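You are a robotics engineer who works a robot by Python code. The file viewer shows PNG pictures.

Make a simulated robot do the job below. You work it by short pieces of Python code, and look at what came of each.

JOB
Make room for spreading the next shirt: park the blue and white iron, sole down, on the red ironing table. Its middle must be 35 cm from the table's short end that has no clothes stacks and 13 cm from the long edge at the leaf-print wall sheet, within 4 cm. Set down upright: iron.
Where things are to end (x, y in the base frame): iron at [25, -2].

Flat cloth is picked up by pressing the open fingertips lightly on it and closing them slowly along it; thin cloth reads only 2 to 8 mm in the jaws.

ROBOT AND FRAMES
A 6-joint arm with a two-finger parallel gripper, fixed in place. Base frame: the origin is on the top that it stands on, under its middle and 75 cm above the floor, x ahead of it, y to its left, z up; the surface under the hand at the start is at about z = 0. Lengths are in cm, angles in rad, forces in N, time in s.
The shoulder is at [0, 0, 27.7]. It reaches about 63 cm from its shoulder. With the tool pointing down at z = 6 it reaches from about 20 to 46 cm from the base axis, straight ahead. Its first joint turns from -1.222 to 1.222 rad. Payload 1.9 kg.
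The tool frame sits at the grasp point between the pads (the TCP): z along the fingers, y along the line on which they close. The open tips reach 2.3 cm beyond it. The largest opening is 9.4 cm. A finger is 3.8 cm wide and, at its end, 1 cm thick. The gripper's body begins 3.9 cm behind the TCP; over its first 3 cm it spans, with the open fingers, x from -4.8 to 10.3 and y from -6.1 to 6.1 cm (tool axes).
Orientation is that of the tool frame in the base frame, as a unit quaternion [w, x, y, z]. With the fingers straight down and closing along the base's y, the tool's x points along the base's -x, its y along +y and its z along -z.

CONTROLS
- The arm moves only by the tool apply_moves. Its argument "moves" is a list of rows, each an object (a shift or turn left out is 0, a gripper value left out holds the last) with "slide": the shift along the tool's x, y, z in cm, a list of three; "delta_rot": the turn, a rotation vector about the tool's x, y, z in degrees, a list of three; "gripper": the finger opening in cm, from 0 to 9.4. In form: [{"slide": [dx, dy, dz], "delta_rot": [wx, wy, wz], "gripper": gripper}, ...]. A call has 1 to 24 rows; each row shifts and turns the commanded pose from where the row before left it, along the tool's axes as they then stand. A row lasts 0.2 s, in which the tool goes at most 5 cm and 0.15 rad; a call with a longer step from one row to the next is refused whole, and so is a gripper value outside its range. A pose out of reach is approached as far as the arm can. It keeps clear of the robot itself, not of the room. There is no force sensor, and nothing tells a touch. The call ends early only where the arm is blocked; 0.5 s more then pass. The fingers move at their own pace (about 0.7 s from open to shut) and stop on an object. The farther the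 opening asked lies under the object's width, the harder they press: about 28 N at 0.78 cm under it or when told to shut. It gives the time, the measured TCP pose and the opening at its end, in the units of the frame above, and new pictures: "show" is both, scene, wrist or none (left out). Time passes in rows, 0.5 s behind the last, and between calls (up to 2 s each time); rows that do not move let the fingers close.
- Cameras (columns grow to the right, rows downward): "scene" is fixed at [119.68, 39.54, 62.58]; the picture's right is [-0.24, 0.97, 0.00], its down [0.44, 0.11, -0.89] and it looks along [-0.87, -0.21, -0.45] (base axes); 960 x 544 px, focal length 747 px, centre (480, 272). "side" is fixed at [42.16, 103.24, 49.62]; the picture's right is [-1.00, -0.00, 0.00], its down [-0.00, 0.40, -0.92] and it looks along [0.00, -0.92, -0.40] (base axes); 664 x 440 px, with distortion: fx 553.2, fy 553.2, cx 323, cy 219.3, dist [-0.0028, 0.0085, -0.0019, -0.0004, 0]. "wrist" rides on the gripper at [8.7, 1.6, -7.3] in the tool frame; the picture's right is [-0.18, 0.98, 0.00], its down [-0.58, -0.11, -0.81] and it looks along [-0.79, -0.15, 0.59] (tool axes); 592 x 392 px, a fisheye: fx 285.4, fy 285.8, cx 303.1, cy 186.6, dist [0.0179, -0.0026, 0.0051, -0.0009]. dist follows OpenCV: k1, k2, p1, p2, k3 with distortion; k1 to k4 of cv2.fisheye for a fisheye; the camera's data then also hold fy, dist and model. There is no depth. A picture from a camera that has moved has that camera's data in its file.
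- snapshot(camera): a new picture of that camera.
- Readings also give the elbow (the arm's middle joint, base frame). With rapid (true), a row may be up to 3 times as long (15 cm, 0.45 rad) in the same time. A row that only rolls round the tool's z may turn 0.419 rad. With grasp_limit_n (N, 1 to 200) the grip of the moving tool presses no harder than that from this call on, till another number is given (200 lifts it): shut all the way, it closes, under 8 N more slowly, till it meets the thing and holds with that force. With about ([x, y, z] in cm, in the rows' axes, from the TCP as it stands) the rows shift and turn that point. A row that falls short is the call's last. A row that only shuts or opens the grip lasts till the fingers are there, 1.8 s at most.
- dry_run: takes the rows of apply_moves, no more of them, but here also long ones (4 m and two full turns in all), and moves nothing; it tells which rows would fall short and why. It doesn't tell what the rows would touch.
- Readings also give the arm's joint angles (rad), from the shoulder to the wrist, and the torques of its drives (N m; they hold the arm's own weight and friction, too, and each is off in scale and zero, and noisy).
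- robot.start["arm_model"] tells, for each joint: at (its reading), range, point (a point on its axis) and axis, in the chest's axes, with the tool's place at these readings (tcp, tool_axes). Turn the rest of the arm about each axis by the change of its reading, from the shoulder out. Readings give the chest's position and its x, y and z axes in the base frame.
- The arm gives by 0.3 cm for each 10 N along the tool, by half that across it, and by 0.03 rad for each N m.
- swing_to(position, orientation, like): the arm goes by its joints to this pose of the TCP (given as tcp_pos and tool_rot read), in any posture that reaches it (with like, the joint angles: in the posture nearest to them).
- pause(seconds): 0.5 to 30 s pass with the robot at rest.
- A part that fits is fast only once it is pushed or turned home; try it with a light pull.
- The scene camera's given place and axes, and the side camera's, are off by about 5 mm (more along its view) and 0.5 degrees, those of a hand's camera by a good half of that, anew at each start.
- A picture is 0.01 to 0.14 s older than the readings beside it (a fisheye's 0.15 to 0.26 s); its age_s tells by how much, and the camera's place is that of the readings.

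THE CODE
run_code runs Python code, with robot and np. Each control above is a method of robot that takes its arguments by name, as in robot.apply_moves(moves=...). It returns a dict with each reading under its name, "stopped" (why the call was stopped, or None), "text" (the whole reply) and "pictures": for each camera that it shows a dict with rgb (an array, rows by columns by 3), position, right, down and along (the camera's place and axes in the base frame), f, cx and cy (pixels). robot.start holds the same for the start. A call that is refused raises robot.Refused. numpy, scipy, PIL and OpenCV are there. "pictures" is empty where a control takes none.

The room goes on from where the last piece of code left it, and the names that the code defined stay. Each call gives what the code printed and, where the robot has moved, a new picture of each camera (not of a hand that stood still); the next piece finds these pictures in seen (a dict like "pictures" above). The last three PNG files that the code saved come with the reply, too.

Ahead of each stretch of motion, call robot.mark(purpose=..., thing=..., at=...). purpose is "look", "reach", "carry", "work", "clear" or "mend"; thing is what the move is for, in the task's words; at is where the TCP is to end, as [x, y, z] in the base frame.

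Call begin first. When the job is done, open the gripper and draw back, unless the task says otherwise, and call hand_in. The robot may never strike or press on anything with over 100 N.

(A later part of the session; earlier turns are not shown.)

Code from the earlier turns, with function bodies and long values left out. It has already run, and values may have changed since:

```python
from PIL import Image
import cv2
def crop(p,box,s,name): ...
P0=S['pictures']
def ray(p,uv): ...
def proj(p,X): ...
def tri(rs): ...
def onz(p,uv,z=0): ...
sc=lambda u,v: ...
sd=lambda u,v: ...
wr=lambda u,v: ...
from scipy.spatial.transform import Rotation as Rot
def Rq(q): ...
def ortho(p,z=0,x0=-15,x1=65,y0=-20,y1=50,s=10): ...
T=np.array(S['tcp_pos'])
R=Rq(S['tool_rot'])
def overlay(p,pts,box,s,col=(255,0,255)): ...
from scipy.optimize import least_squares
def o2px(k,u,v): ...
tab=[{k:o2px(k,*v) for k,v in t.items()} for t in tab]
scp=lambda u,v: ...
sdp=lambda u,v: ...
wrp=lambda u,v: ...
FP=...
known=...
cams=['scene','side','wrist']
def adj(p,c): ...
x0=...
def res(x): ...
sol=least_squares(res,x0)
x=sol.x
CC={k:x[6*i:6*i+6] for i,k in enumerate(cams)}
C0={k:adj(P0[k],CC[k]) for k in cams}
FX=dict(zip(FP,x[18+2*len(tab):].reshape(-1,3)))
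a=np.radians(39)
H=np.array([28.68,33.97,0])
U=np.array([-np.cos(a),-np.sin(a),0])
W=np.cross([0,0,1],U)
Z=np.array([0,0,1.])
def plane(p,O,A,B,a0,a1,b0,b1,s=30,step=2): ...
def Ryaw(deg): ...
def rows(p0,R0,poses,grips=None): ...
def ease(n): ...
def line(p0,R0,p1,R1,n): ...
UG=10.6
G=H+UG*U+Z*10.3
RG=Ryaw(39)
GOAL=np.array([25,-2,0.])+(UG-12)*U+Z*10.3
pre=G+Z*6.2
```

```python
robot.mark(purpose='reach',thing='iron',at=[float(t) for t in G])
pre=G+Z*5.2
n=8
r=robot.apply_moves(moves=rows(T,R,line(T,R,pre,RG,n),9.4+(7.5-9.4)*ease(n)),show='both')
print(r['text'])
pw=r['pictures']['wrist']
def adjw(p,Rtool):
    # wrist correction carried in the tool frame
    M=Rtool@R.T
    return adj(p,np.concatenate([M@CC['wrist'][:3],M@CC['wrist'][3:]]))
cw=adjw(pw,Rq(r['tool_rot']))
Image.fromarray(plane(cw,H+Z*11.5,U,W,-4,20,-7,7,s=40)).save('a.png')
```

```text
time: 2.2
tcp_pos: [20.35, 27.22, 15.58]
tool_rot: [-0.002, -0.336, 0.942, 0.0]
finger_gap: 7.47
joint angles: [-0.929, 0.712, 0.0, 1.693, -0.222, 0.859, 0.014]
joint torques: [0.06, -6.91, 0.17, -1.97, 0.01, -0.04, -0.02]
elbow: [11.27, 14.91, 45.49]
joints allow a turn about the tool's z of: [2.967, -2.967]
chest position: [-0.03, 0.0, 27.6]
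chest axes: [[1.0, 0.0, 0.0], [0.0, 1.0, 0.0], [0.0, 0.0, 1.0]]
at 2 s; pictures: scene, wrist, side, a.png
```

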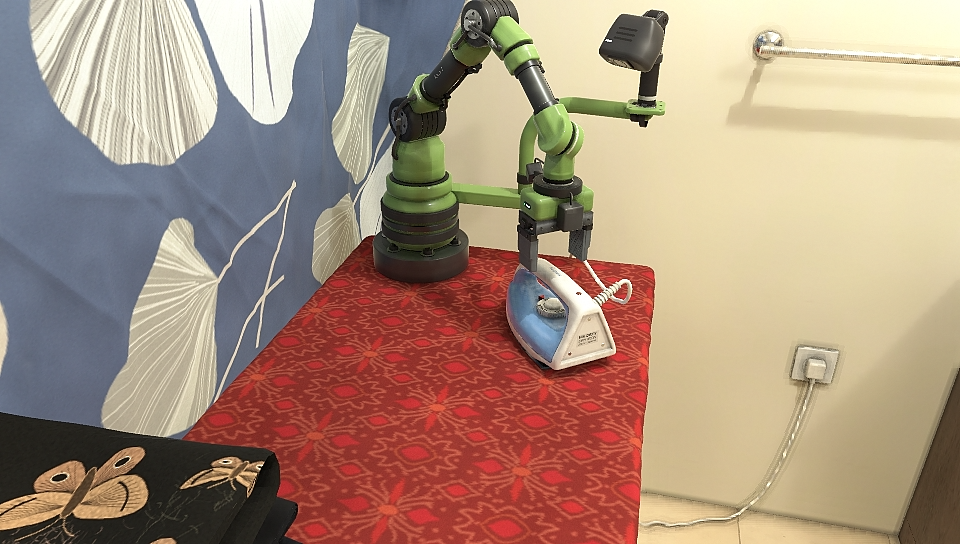

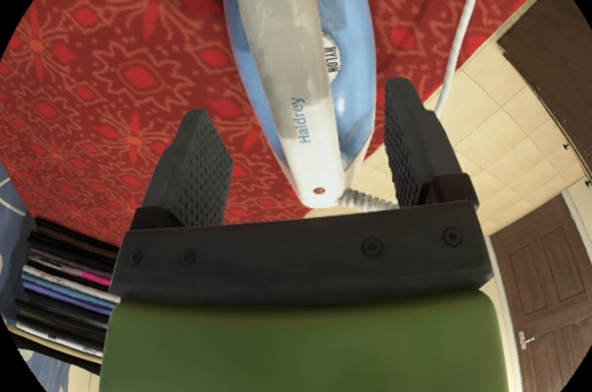

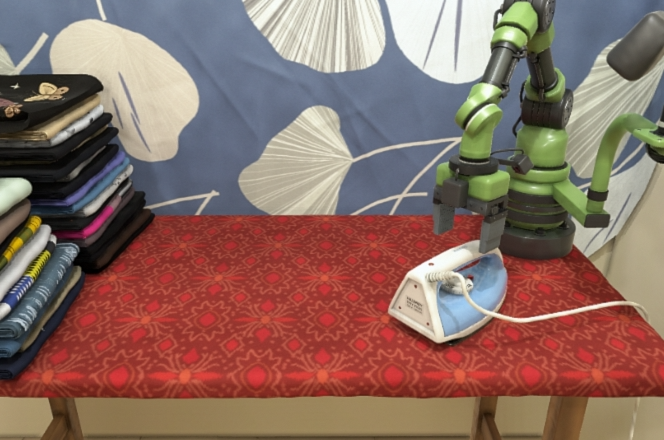

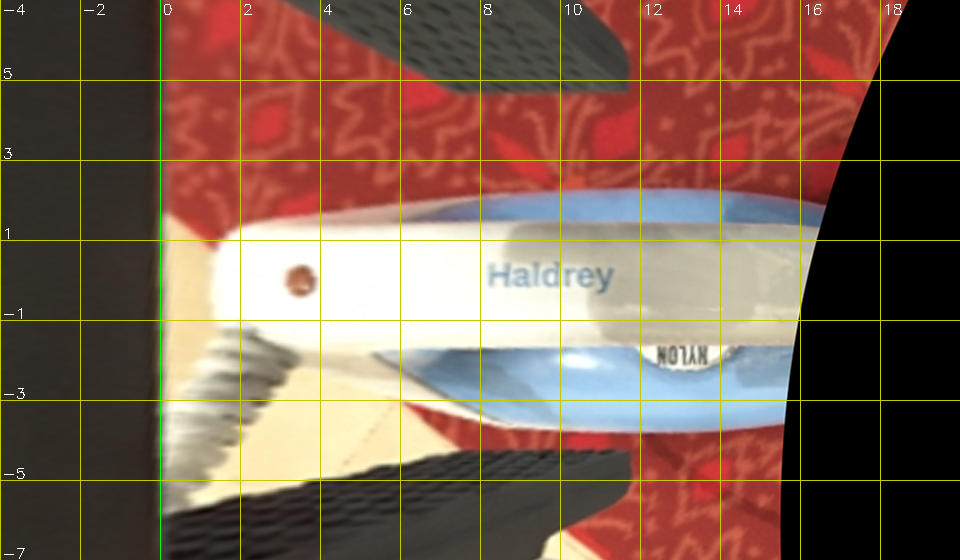

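```python
n=4
mv=rows(pre,RG,line(pre,RG,G,RG,n),[7.5,7.0,6.5,6.0])+[{'gripper':0}]
r=robot.apply_moves(moves=mv,show='both')
print(r['text'])
crop(r['pictures']['scene'],(480,190,680,390),5,'a.png')
PG=r['pictures']
```

```text
time: 3.9
tcp_pos: [20.15, 27.24, 10.47]
tool_rot: [-0.001, -0.335, 0.942, -0.001]
finger_gap: 3.29
joint angles: [-0.929, 0.855, 0.0, 1.71, -0.168, 0.67, 0.07]
joint torques: [0.03, -7.53, 0.15, -1.83, -0.13, -0.18, 0.16]
elbow: [12.79, 16.7, 42.75]
joints allow a turn about the tool's z of: [2.967, -2.967]
chest position: [-0.03, 0.0, 27.6]
chest axes: [[1.0, 0.0, 0.0], [0.0, 1.0, 0.0], [0.0, 0.0, 1.0]]
at 4 s; pictures: scene, wrist, side, a.png
```

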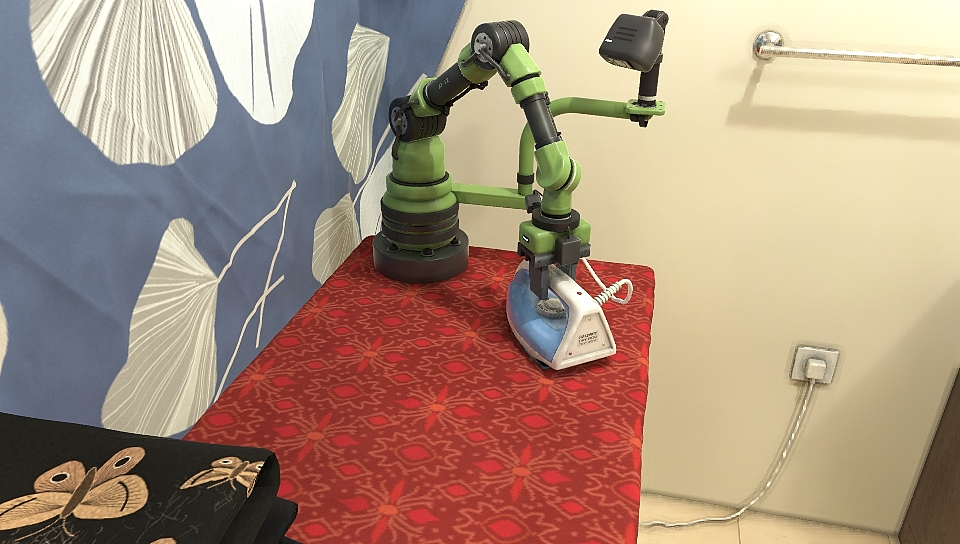

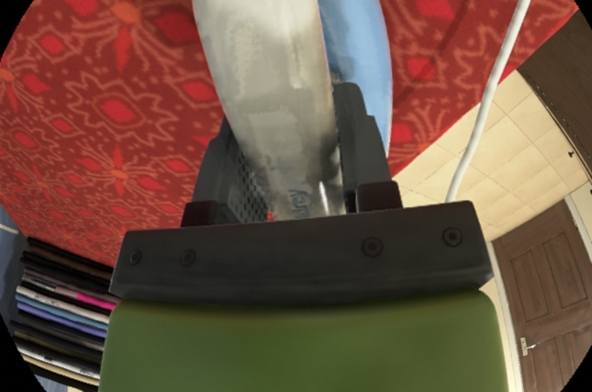

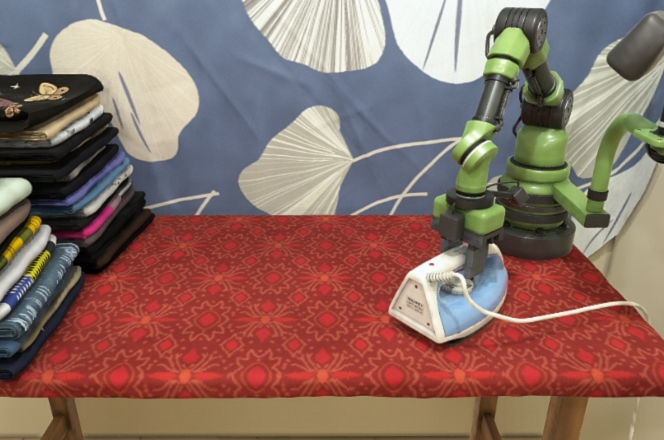

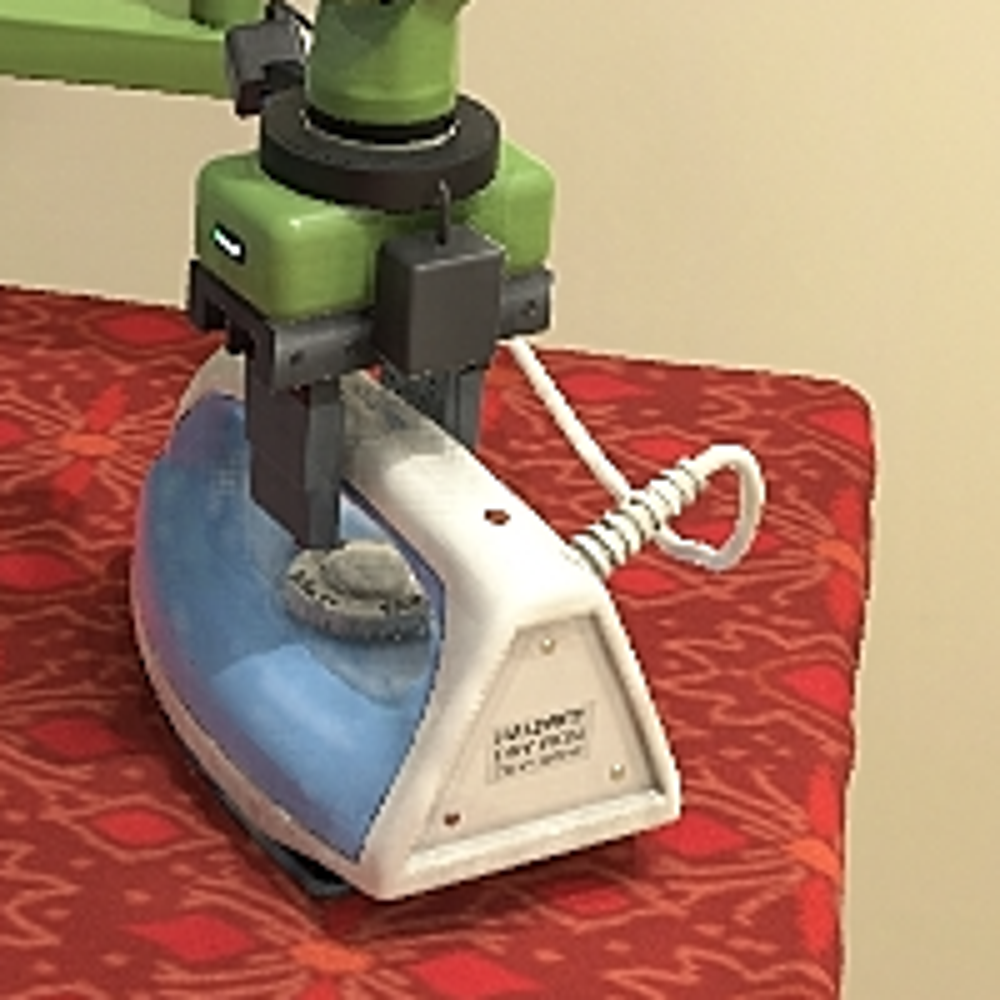

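```python
robot.mark(purpose='carry',thing='iron',at=[float(t) for t in GOAL])
up=G+4.5*Z
r=robot.apply_moves(moves=rows(G,RG,line(G,RG,up,RG,5)),show='both')
print(r['text'])
PL=r['pictures']
d=np.array(r['tcp_pos'])-np.array([20.15,27.24,10.47])
ps=robot.snapshot(camera='side')['pictures']['side']
pts=[FX[k]+d for k in('lamp','scrTop','scrL','scrR','heelL','heelR')]+[H+24.4*U+2*Z+d]
Image.fromarray(np.hstack([overlay(adj(PL['scene'],CC['scene']),pts,(480,210,660,380),4),overlay(adj(ps,CC['side']),pts,(370,190,550,360),4)])).save('a.png')
```

```text
time: 5.4
tcp_pos: [20.31, 27.18, 14.89]
tool_rot: [-0.005, -0.337, 0.942, -0.001]
finger_gap: 3.31
joint angles: [-0.929, 0.733, 0.0, 1.691, -0.216, 0.845, 0.017]
joint torques: [0.7, -10.72, 0.19, -3.92, -0.05, -0.04, 0.07]
elbow: [11.4, 15.45, 44.94]
joints allow a turn about the tool's z of: [2.967, -2.967]
chest position: [-0.03, 0.0, 27.6]
chest axes: [[1.0, 0.0, 0.0], [0.0, 1.0, -0.0001], [0.0, 0.0001, 1.0]]
at 5 s; pictures: scene, wrist, side, a.png
```

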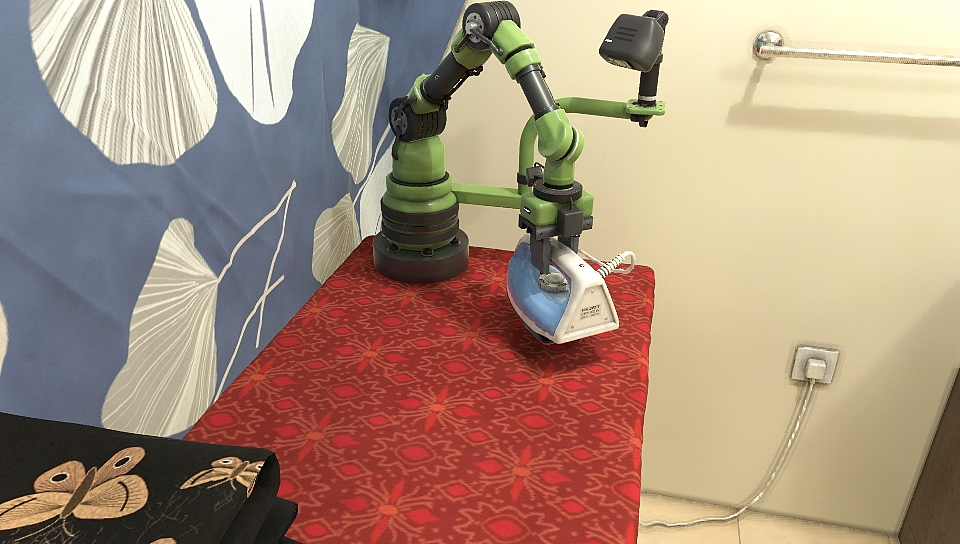

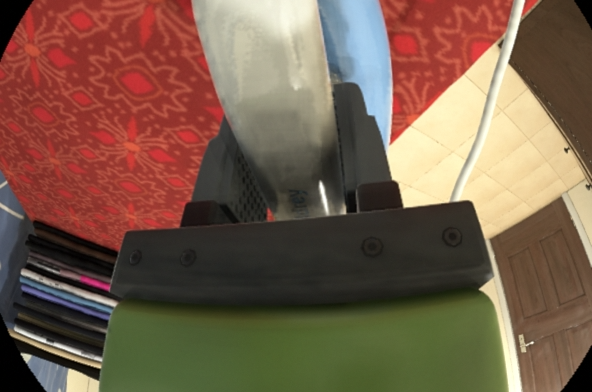

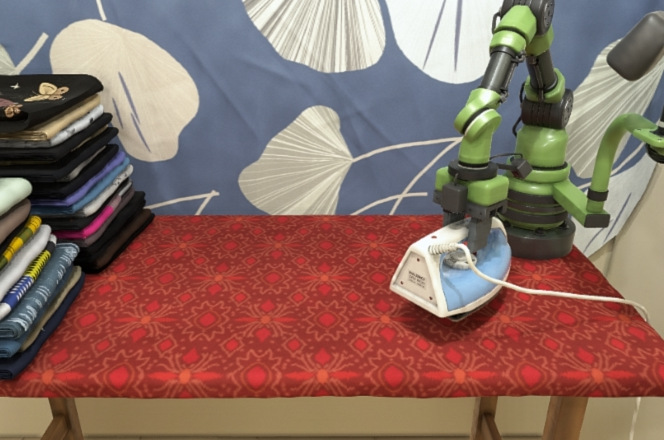

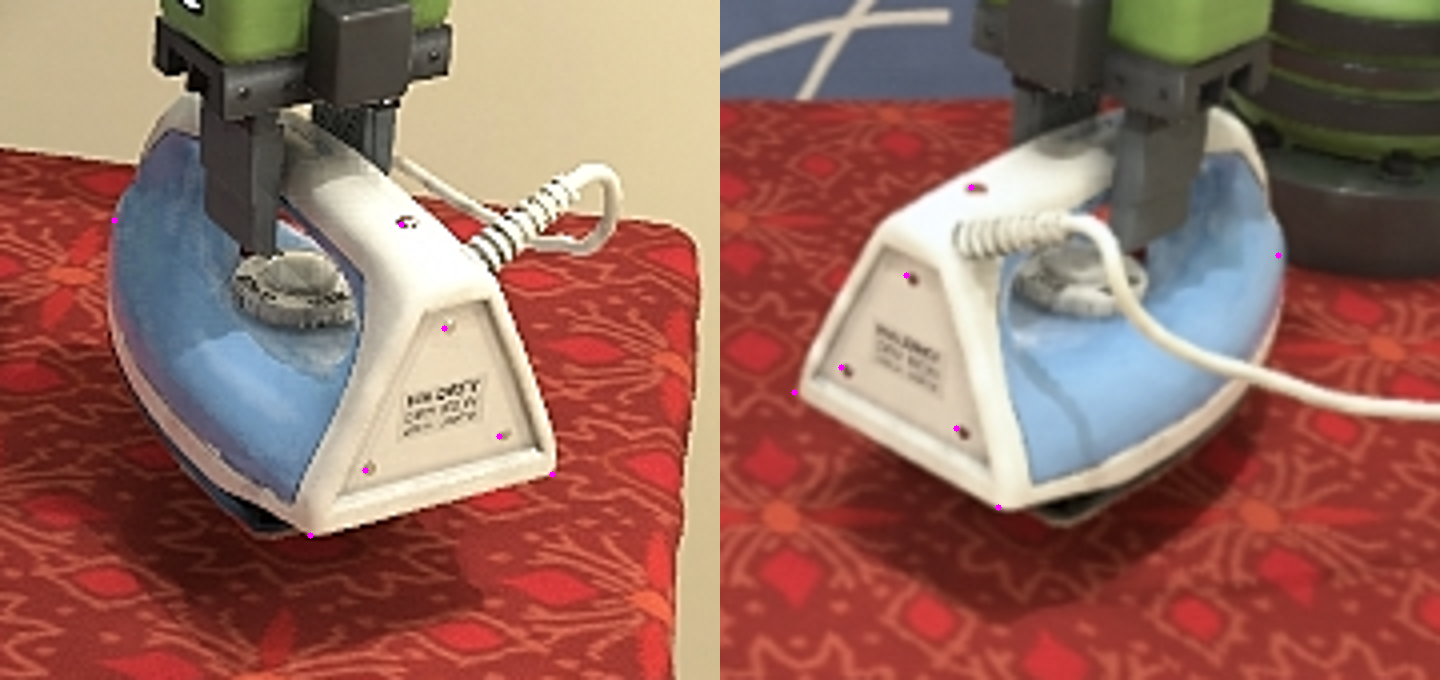

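```python
n=17
end=GOAL+np.array([0.1,0.1,1.5])
poses=[]
for s in ease(n):
    p=up+(end-up)*s
    p[0]+=2.0*np.sin(np.pi*s)
    k=np.clip((s-.7)/.3,0,1)
    p[2]=up[2]+(end[2]-up[2])*k*k
    poses.append((p,RG))
r=robot.apply_moves(moves=rows(up,RG,poses),show='both')
print(r['text'])
PL=r['pictures']
d=np.array(r['tcp_pos'])-np.array([20.15,27.24,10.47])
ps=robot.snapshot(camera='side')['pictures']['side']
pts=[FX[k]+d for k in('lamp','scrTop','scrL','scrR','heelL','heelR')]+[H+24.4*U+2*Z+d]
print('middle',H+12.1*U+d)
Image.fromarray(np.hstack([overlay(adj(PL['scene'],CC['scene']),pts,(280,210,480,380),4),overlay(adj(ps,CC['side']),pts,(330,130,510,300),4)])).save('a.png')
```

```text
time: 9.1
tcp_pos: [26.19, -0.93, 11.95]
tool_rot: [-0.002, -0.333, 0.943, -0.001]
finger_gap: 3.31
joint angles: [0.037, 0.635, 0.0, 2.176, -0.108, 0.382, -0.803]
joint torques: [0.82, -7.86, 0.11, -2.21, 0.01, -0.21, 0.11]
elbow: [17.4, -0.61, 46.95]
joints allow a turn about the tool's z of: [3.84, -2.094]
chest position: [-0.03, 0.0, 27.6]
chest axes: [[1.0, 0.0, -0.0001], [0.0, 1.0, 0.0], [0.0001, 0.0, 1.0]]
middle [25.32 -1.81  1.48]
at 9 s; pictures: scene, wrist, side, a.png
```

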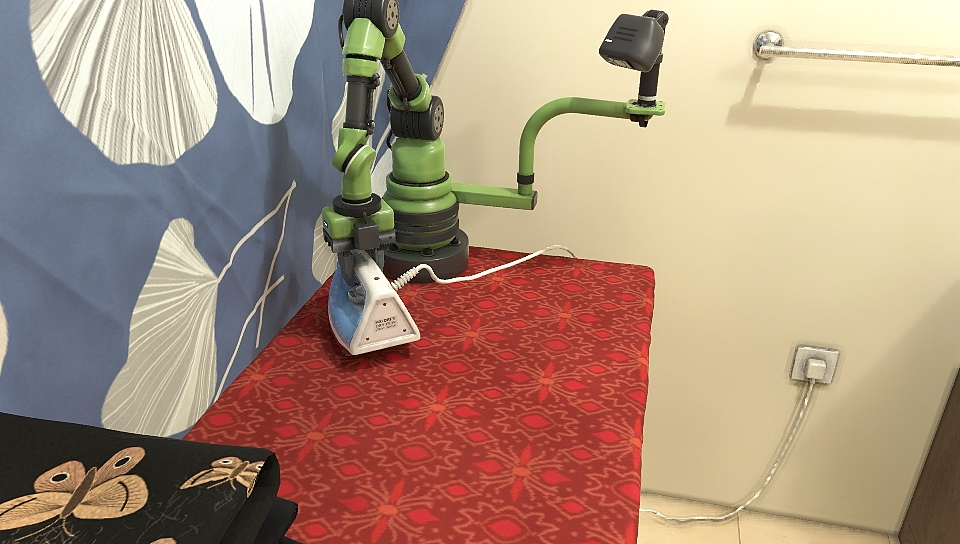

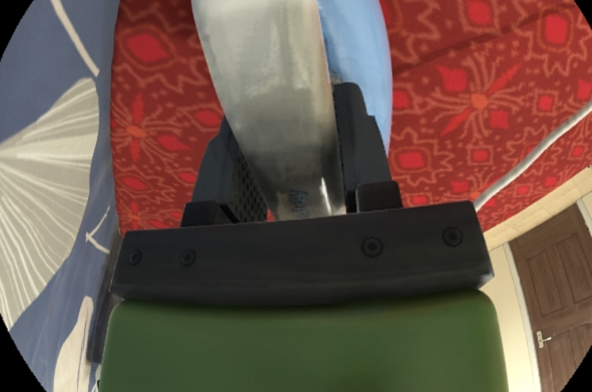

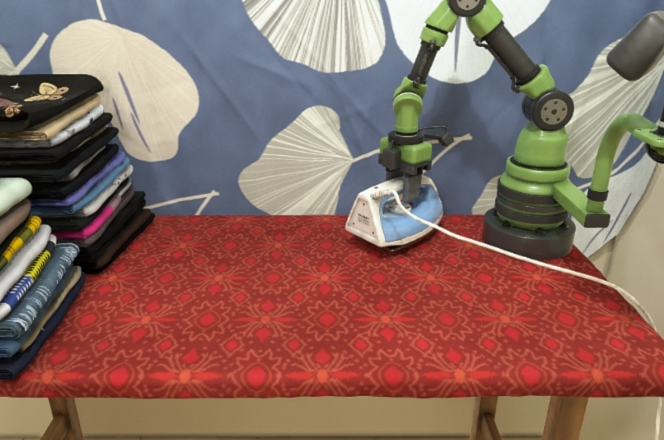

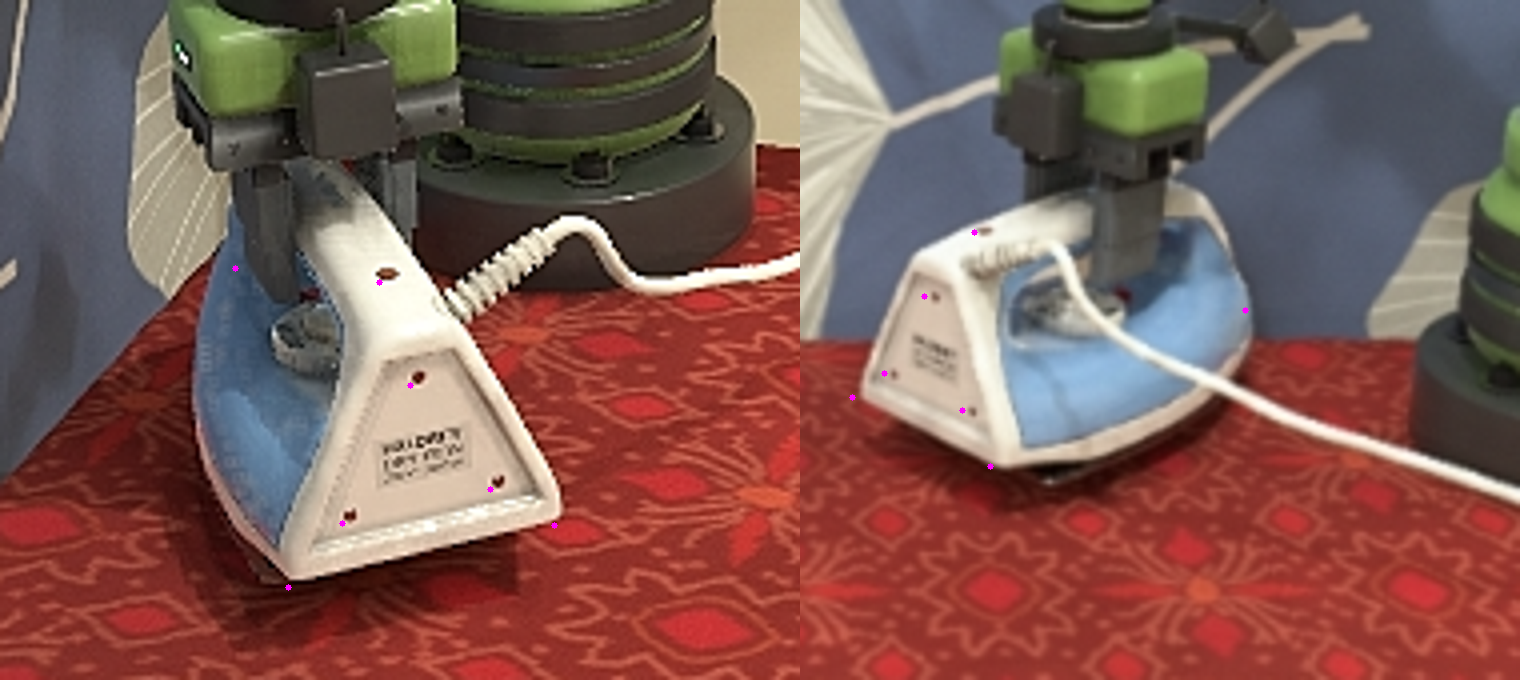

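```python
dn=end+np.array([0.1,0,-1.7])
r=robot.apply_moves(moves=rows(end,RG,line(end,RG,dn,RG,4)),show='both')
print(r['text'])
PL=r['pictures']
ps=robot.snapshot(camera='side')['pictures']['side']
Image.fromarray(np.hstack([overlay(adj(PL['scene'],CC['scene']),[[0,0,0]],(280,210,480,380),4),overlay(adj(ps,CC['side']),[[0,0,0]],(330,130,510,300),4)])).save('a.png')
```

```text
time: 10.8
tcp_pos: [26.15, -0.9, 10.42]
tool_rot: [-0.002, -0.333, 0.943, 0.0]
finger_gap: 3.31
joint angles: [0.037, 0.698, 0.0, 2.166, -0.087, 0.325, -0.794]
joint torques: [0.35, -6.82, 0.24, -1.51, -0.07, -0.34, 0.22]
elbow: [18.61, -0.87, 45.93]
joints allow a turn about the tool's z of: [3.84, -2.269]
chest position: [-0.03, 0.0, 27.6]
chest axes: [[1.0, 0.0, 0.0], [0.0, 1.0, 0.0], [0.0, 0.0, 1.0]]
at 11 s; pictures: scene, wrist, side, a.png
```

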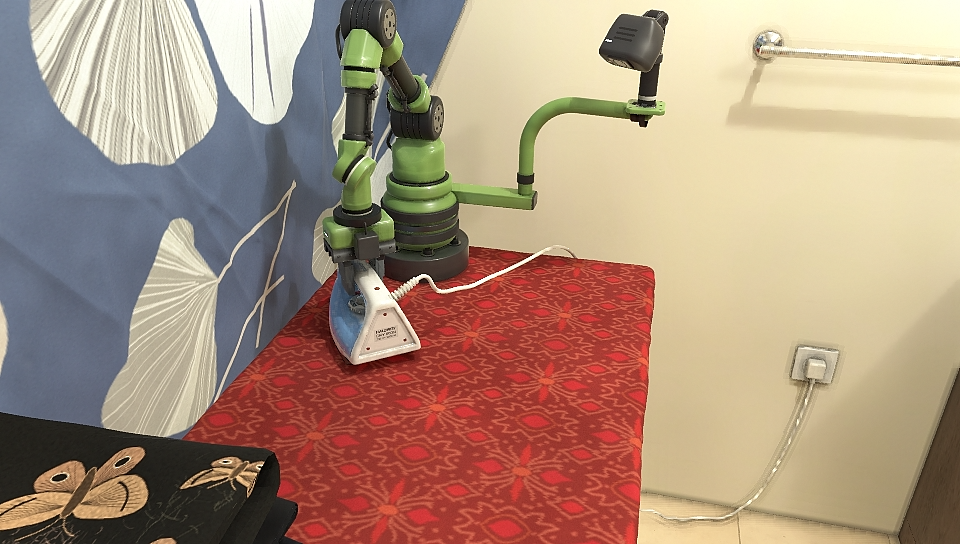

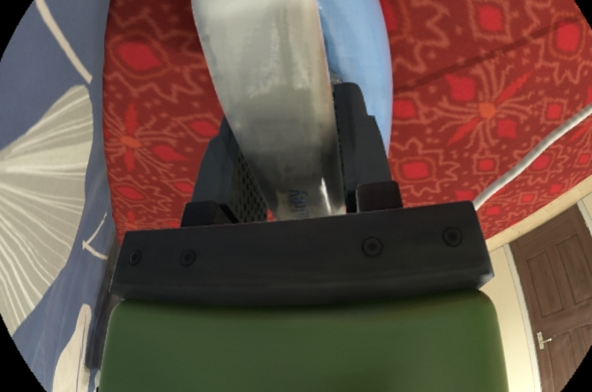

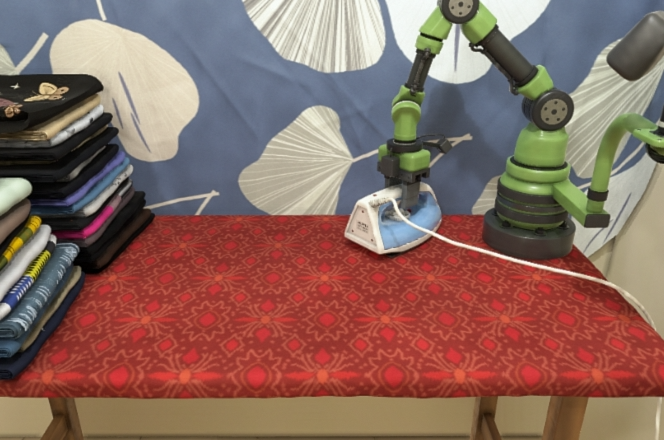

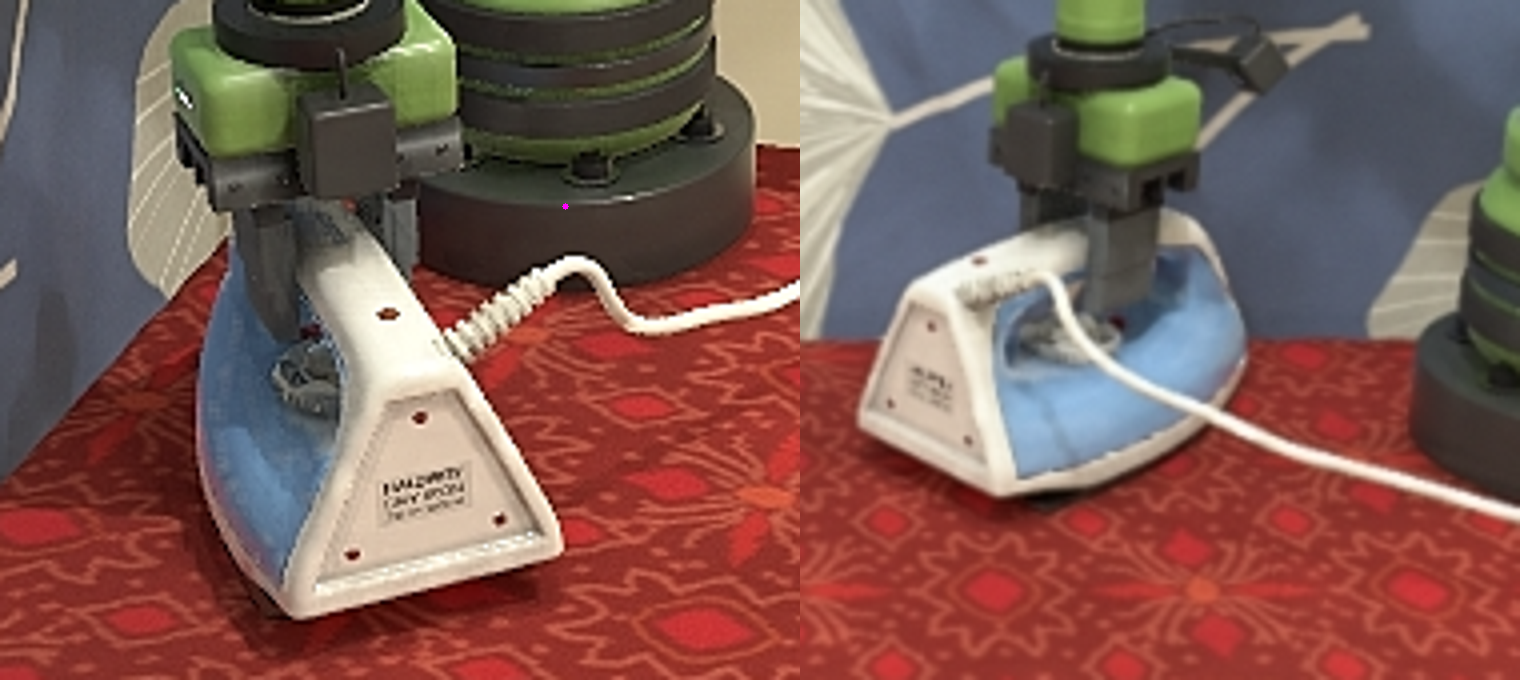

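```python
def meas(obs):
    out={}
    for k,(a_,b_) in obs.items():
        X,e=tri([ray(C0['scene'],(280+a_[0]/4,210+a_[1]/4)),ray(C0['side'],(330+(b_[0]-800)/4,130+b_[1]/4))]);out[k]=X
        print(k,X,e,'moved',X-FX[k])
    print('middle',H+12.1*U+np.mean([out[k]-FX[k] for k in out],0))
meas({'scrTop':((419,417),(932,326)),'scrL':((352,554),(890,403)),'scrR':((500,519),(968,440)),'lamp':((388,314),(980,261))})
```

```text
scrTop [34.28  5.75  8.99] [0.0, 0.0] moved [  5.65 -28.09  -0.01]
scrL [36.04  3.61  4.  ] [0.04, 0.04] moved [  5.72 -28.04  -0.02]
scrR [32.55  7.95  4.02] [0.02, 0.02] moved [  5.72 -28.     0.03]
lamp [31.91  3.86 11.59] [0.01, 0.01] moved [  5.75 -28.05   0.06]
middle [24.99 -1.69  0.01]
at 11 s; pictures: none, as the robot has not moved
```

```python
top=dn+Z*13
robot.mark(purpose='clear',thing='iron',at=[float(t) for t in top])
mv=[{'gripper':7.5}]+rows(dn,RG,line(dn,RG,top,RG,6),[7.5,7.5,8.2,9.4,9.4,9.4])
r=robot.apply_moves(moves=mv,show='both')
print(r['text'])
PL=r['pictures']
ps=robot.snapshot(camera='side')['pictures']['side']
d=np.array([5.71,-28.05,0])
pts=[FX[k]+d for k in('lamp','scrTop','scrL','scrR','heelL','heelR','ptr')]
Image.fromarray(np.hstack([overlay(adj(PL['scene'],CC['scene']),pts,(280,210,480,380),4),overlay(adj(ps,CC['side']),pts,(330,130,510,300),4)])).save('a.png')
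```

```text
time: 12.9
tcp_pos: [26.29, -1.06, 23.26]
tool_rot: [-0.001, -0.333, 0.943, -0.001]
finger_gap: 9.38
joint angles: [0.038, 0.288, 0.0, 2.023, -0.26, 0.972, -0.976]
joint torques: [0.27, -5.57, 0.05, -2.68, -0.13, 0.08, -0.04]
elbow: [9.68, -0.26, 51.68]
joints allow a turn about the tool's z of: [3.84, -1.92]
chest position: [-0.03, 0.0, 27.6]
chest axes: [[1.0, 0.0, 0.0], [0.0, 1.0, 0.0], [0.0, 0.0, 1.0]]
at 13 s; pictures: scene, wrist, side, a.png
```

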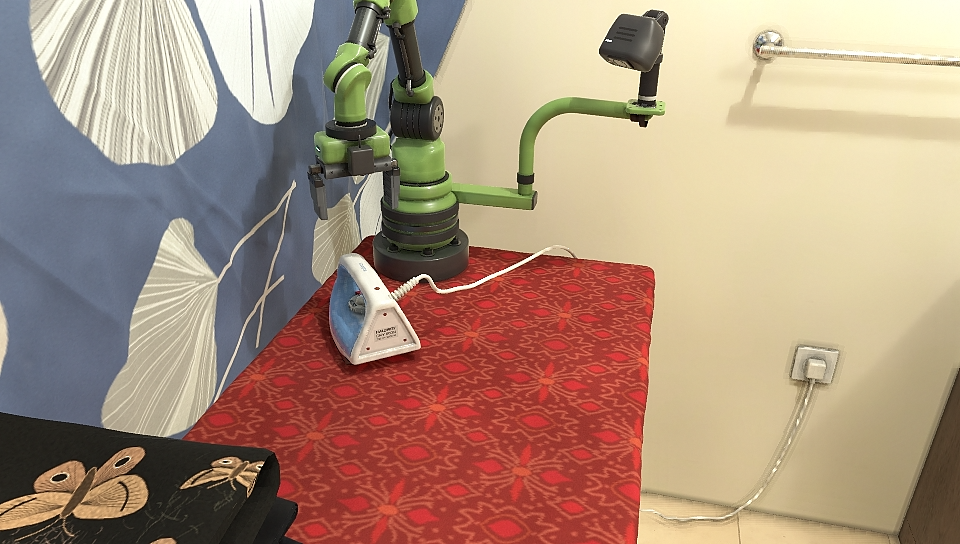

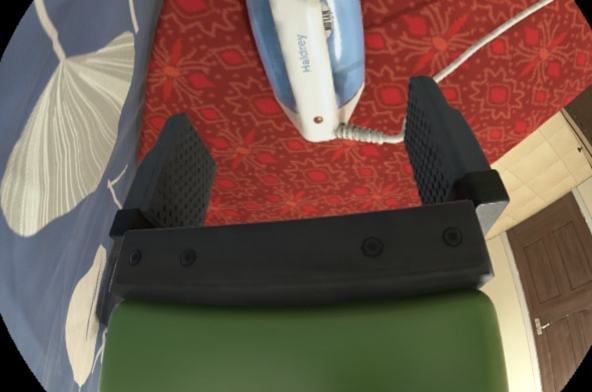

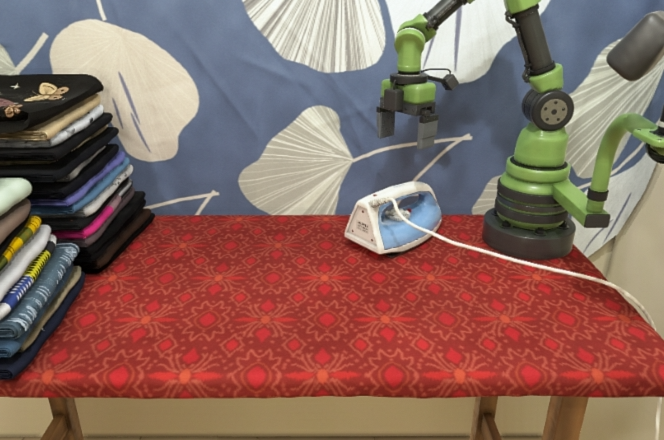

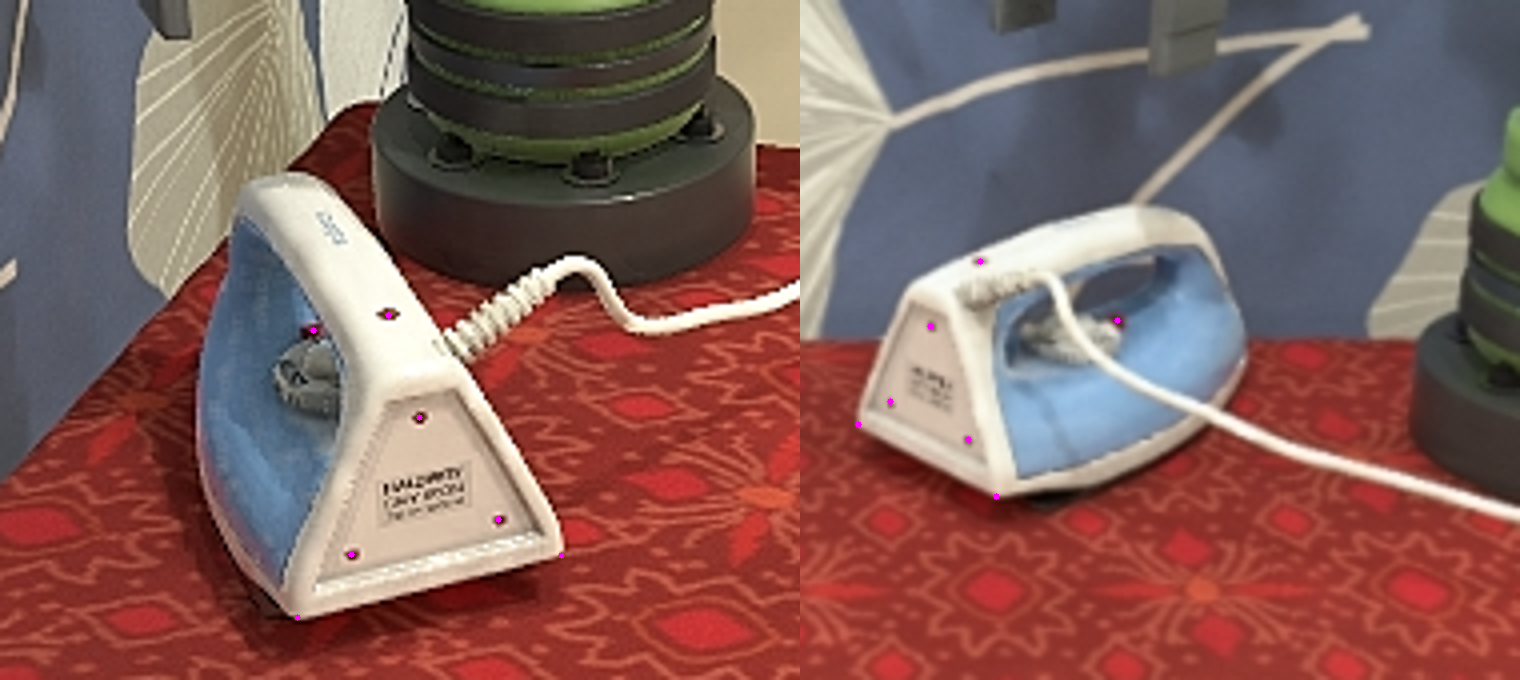

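Request:
hand_in()

```text
Handed in.
```

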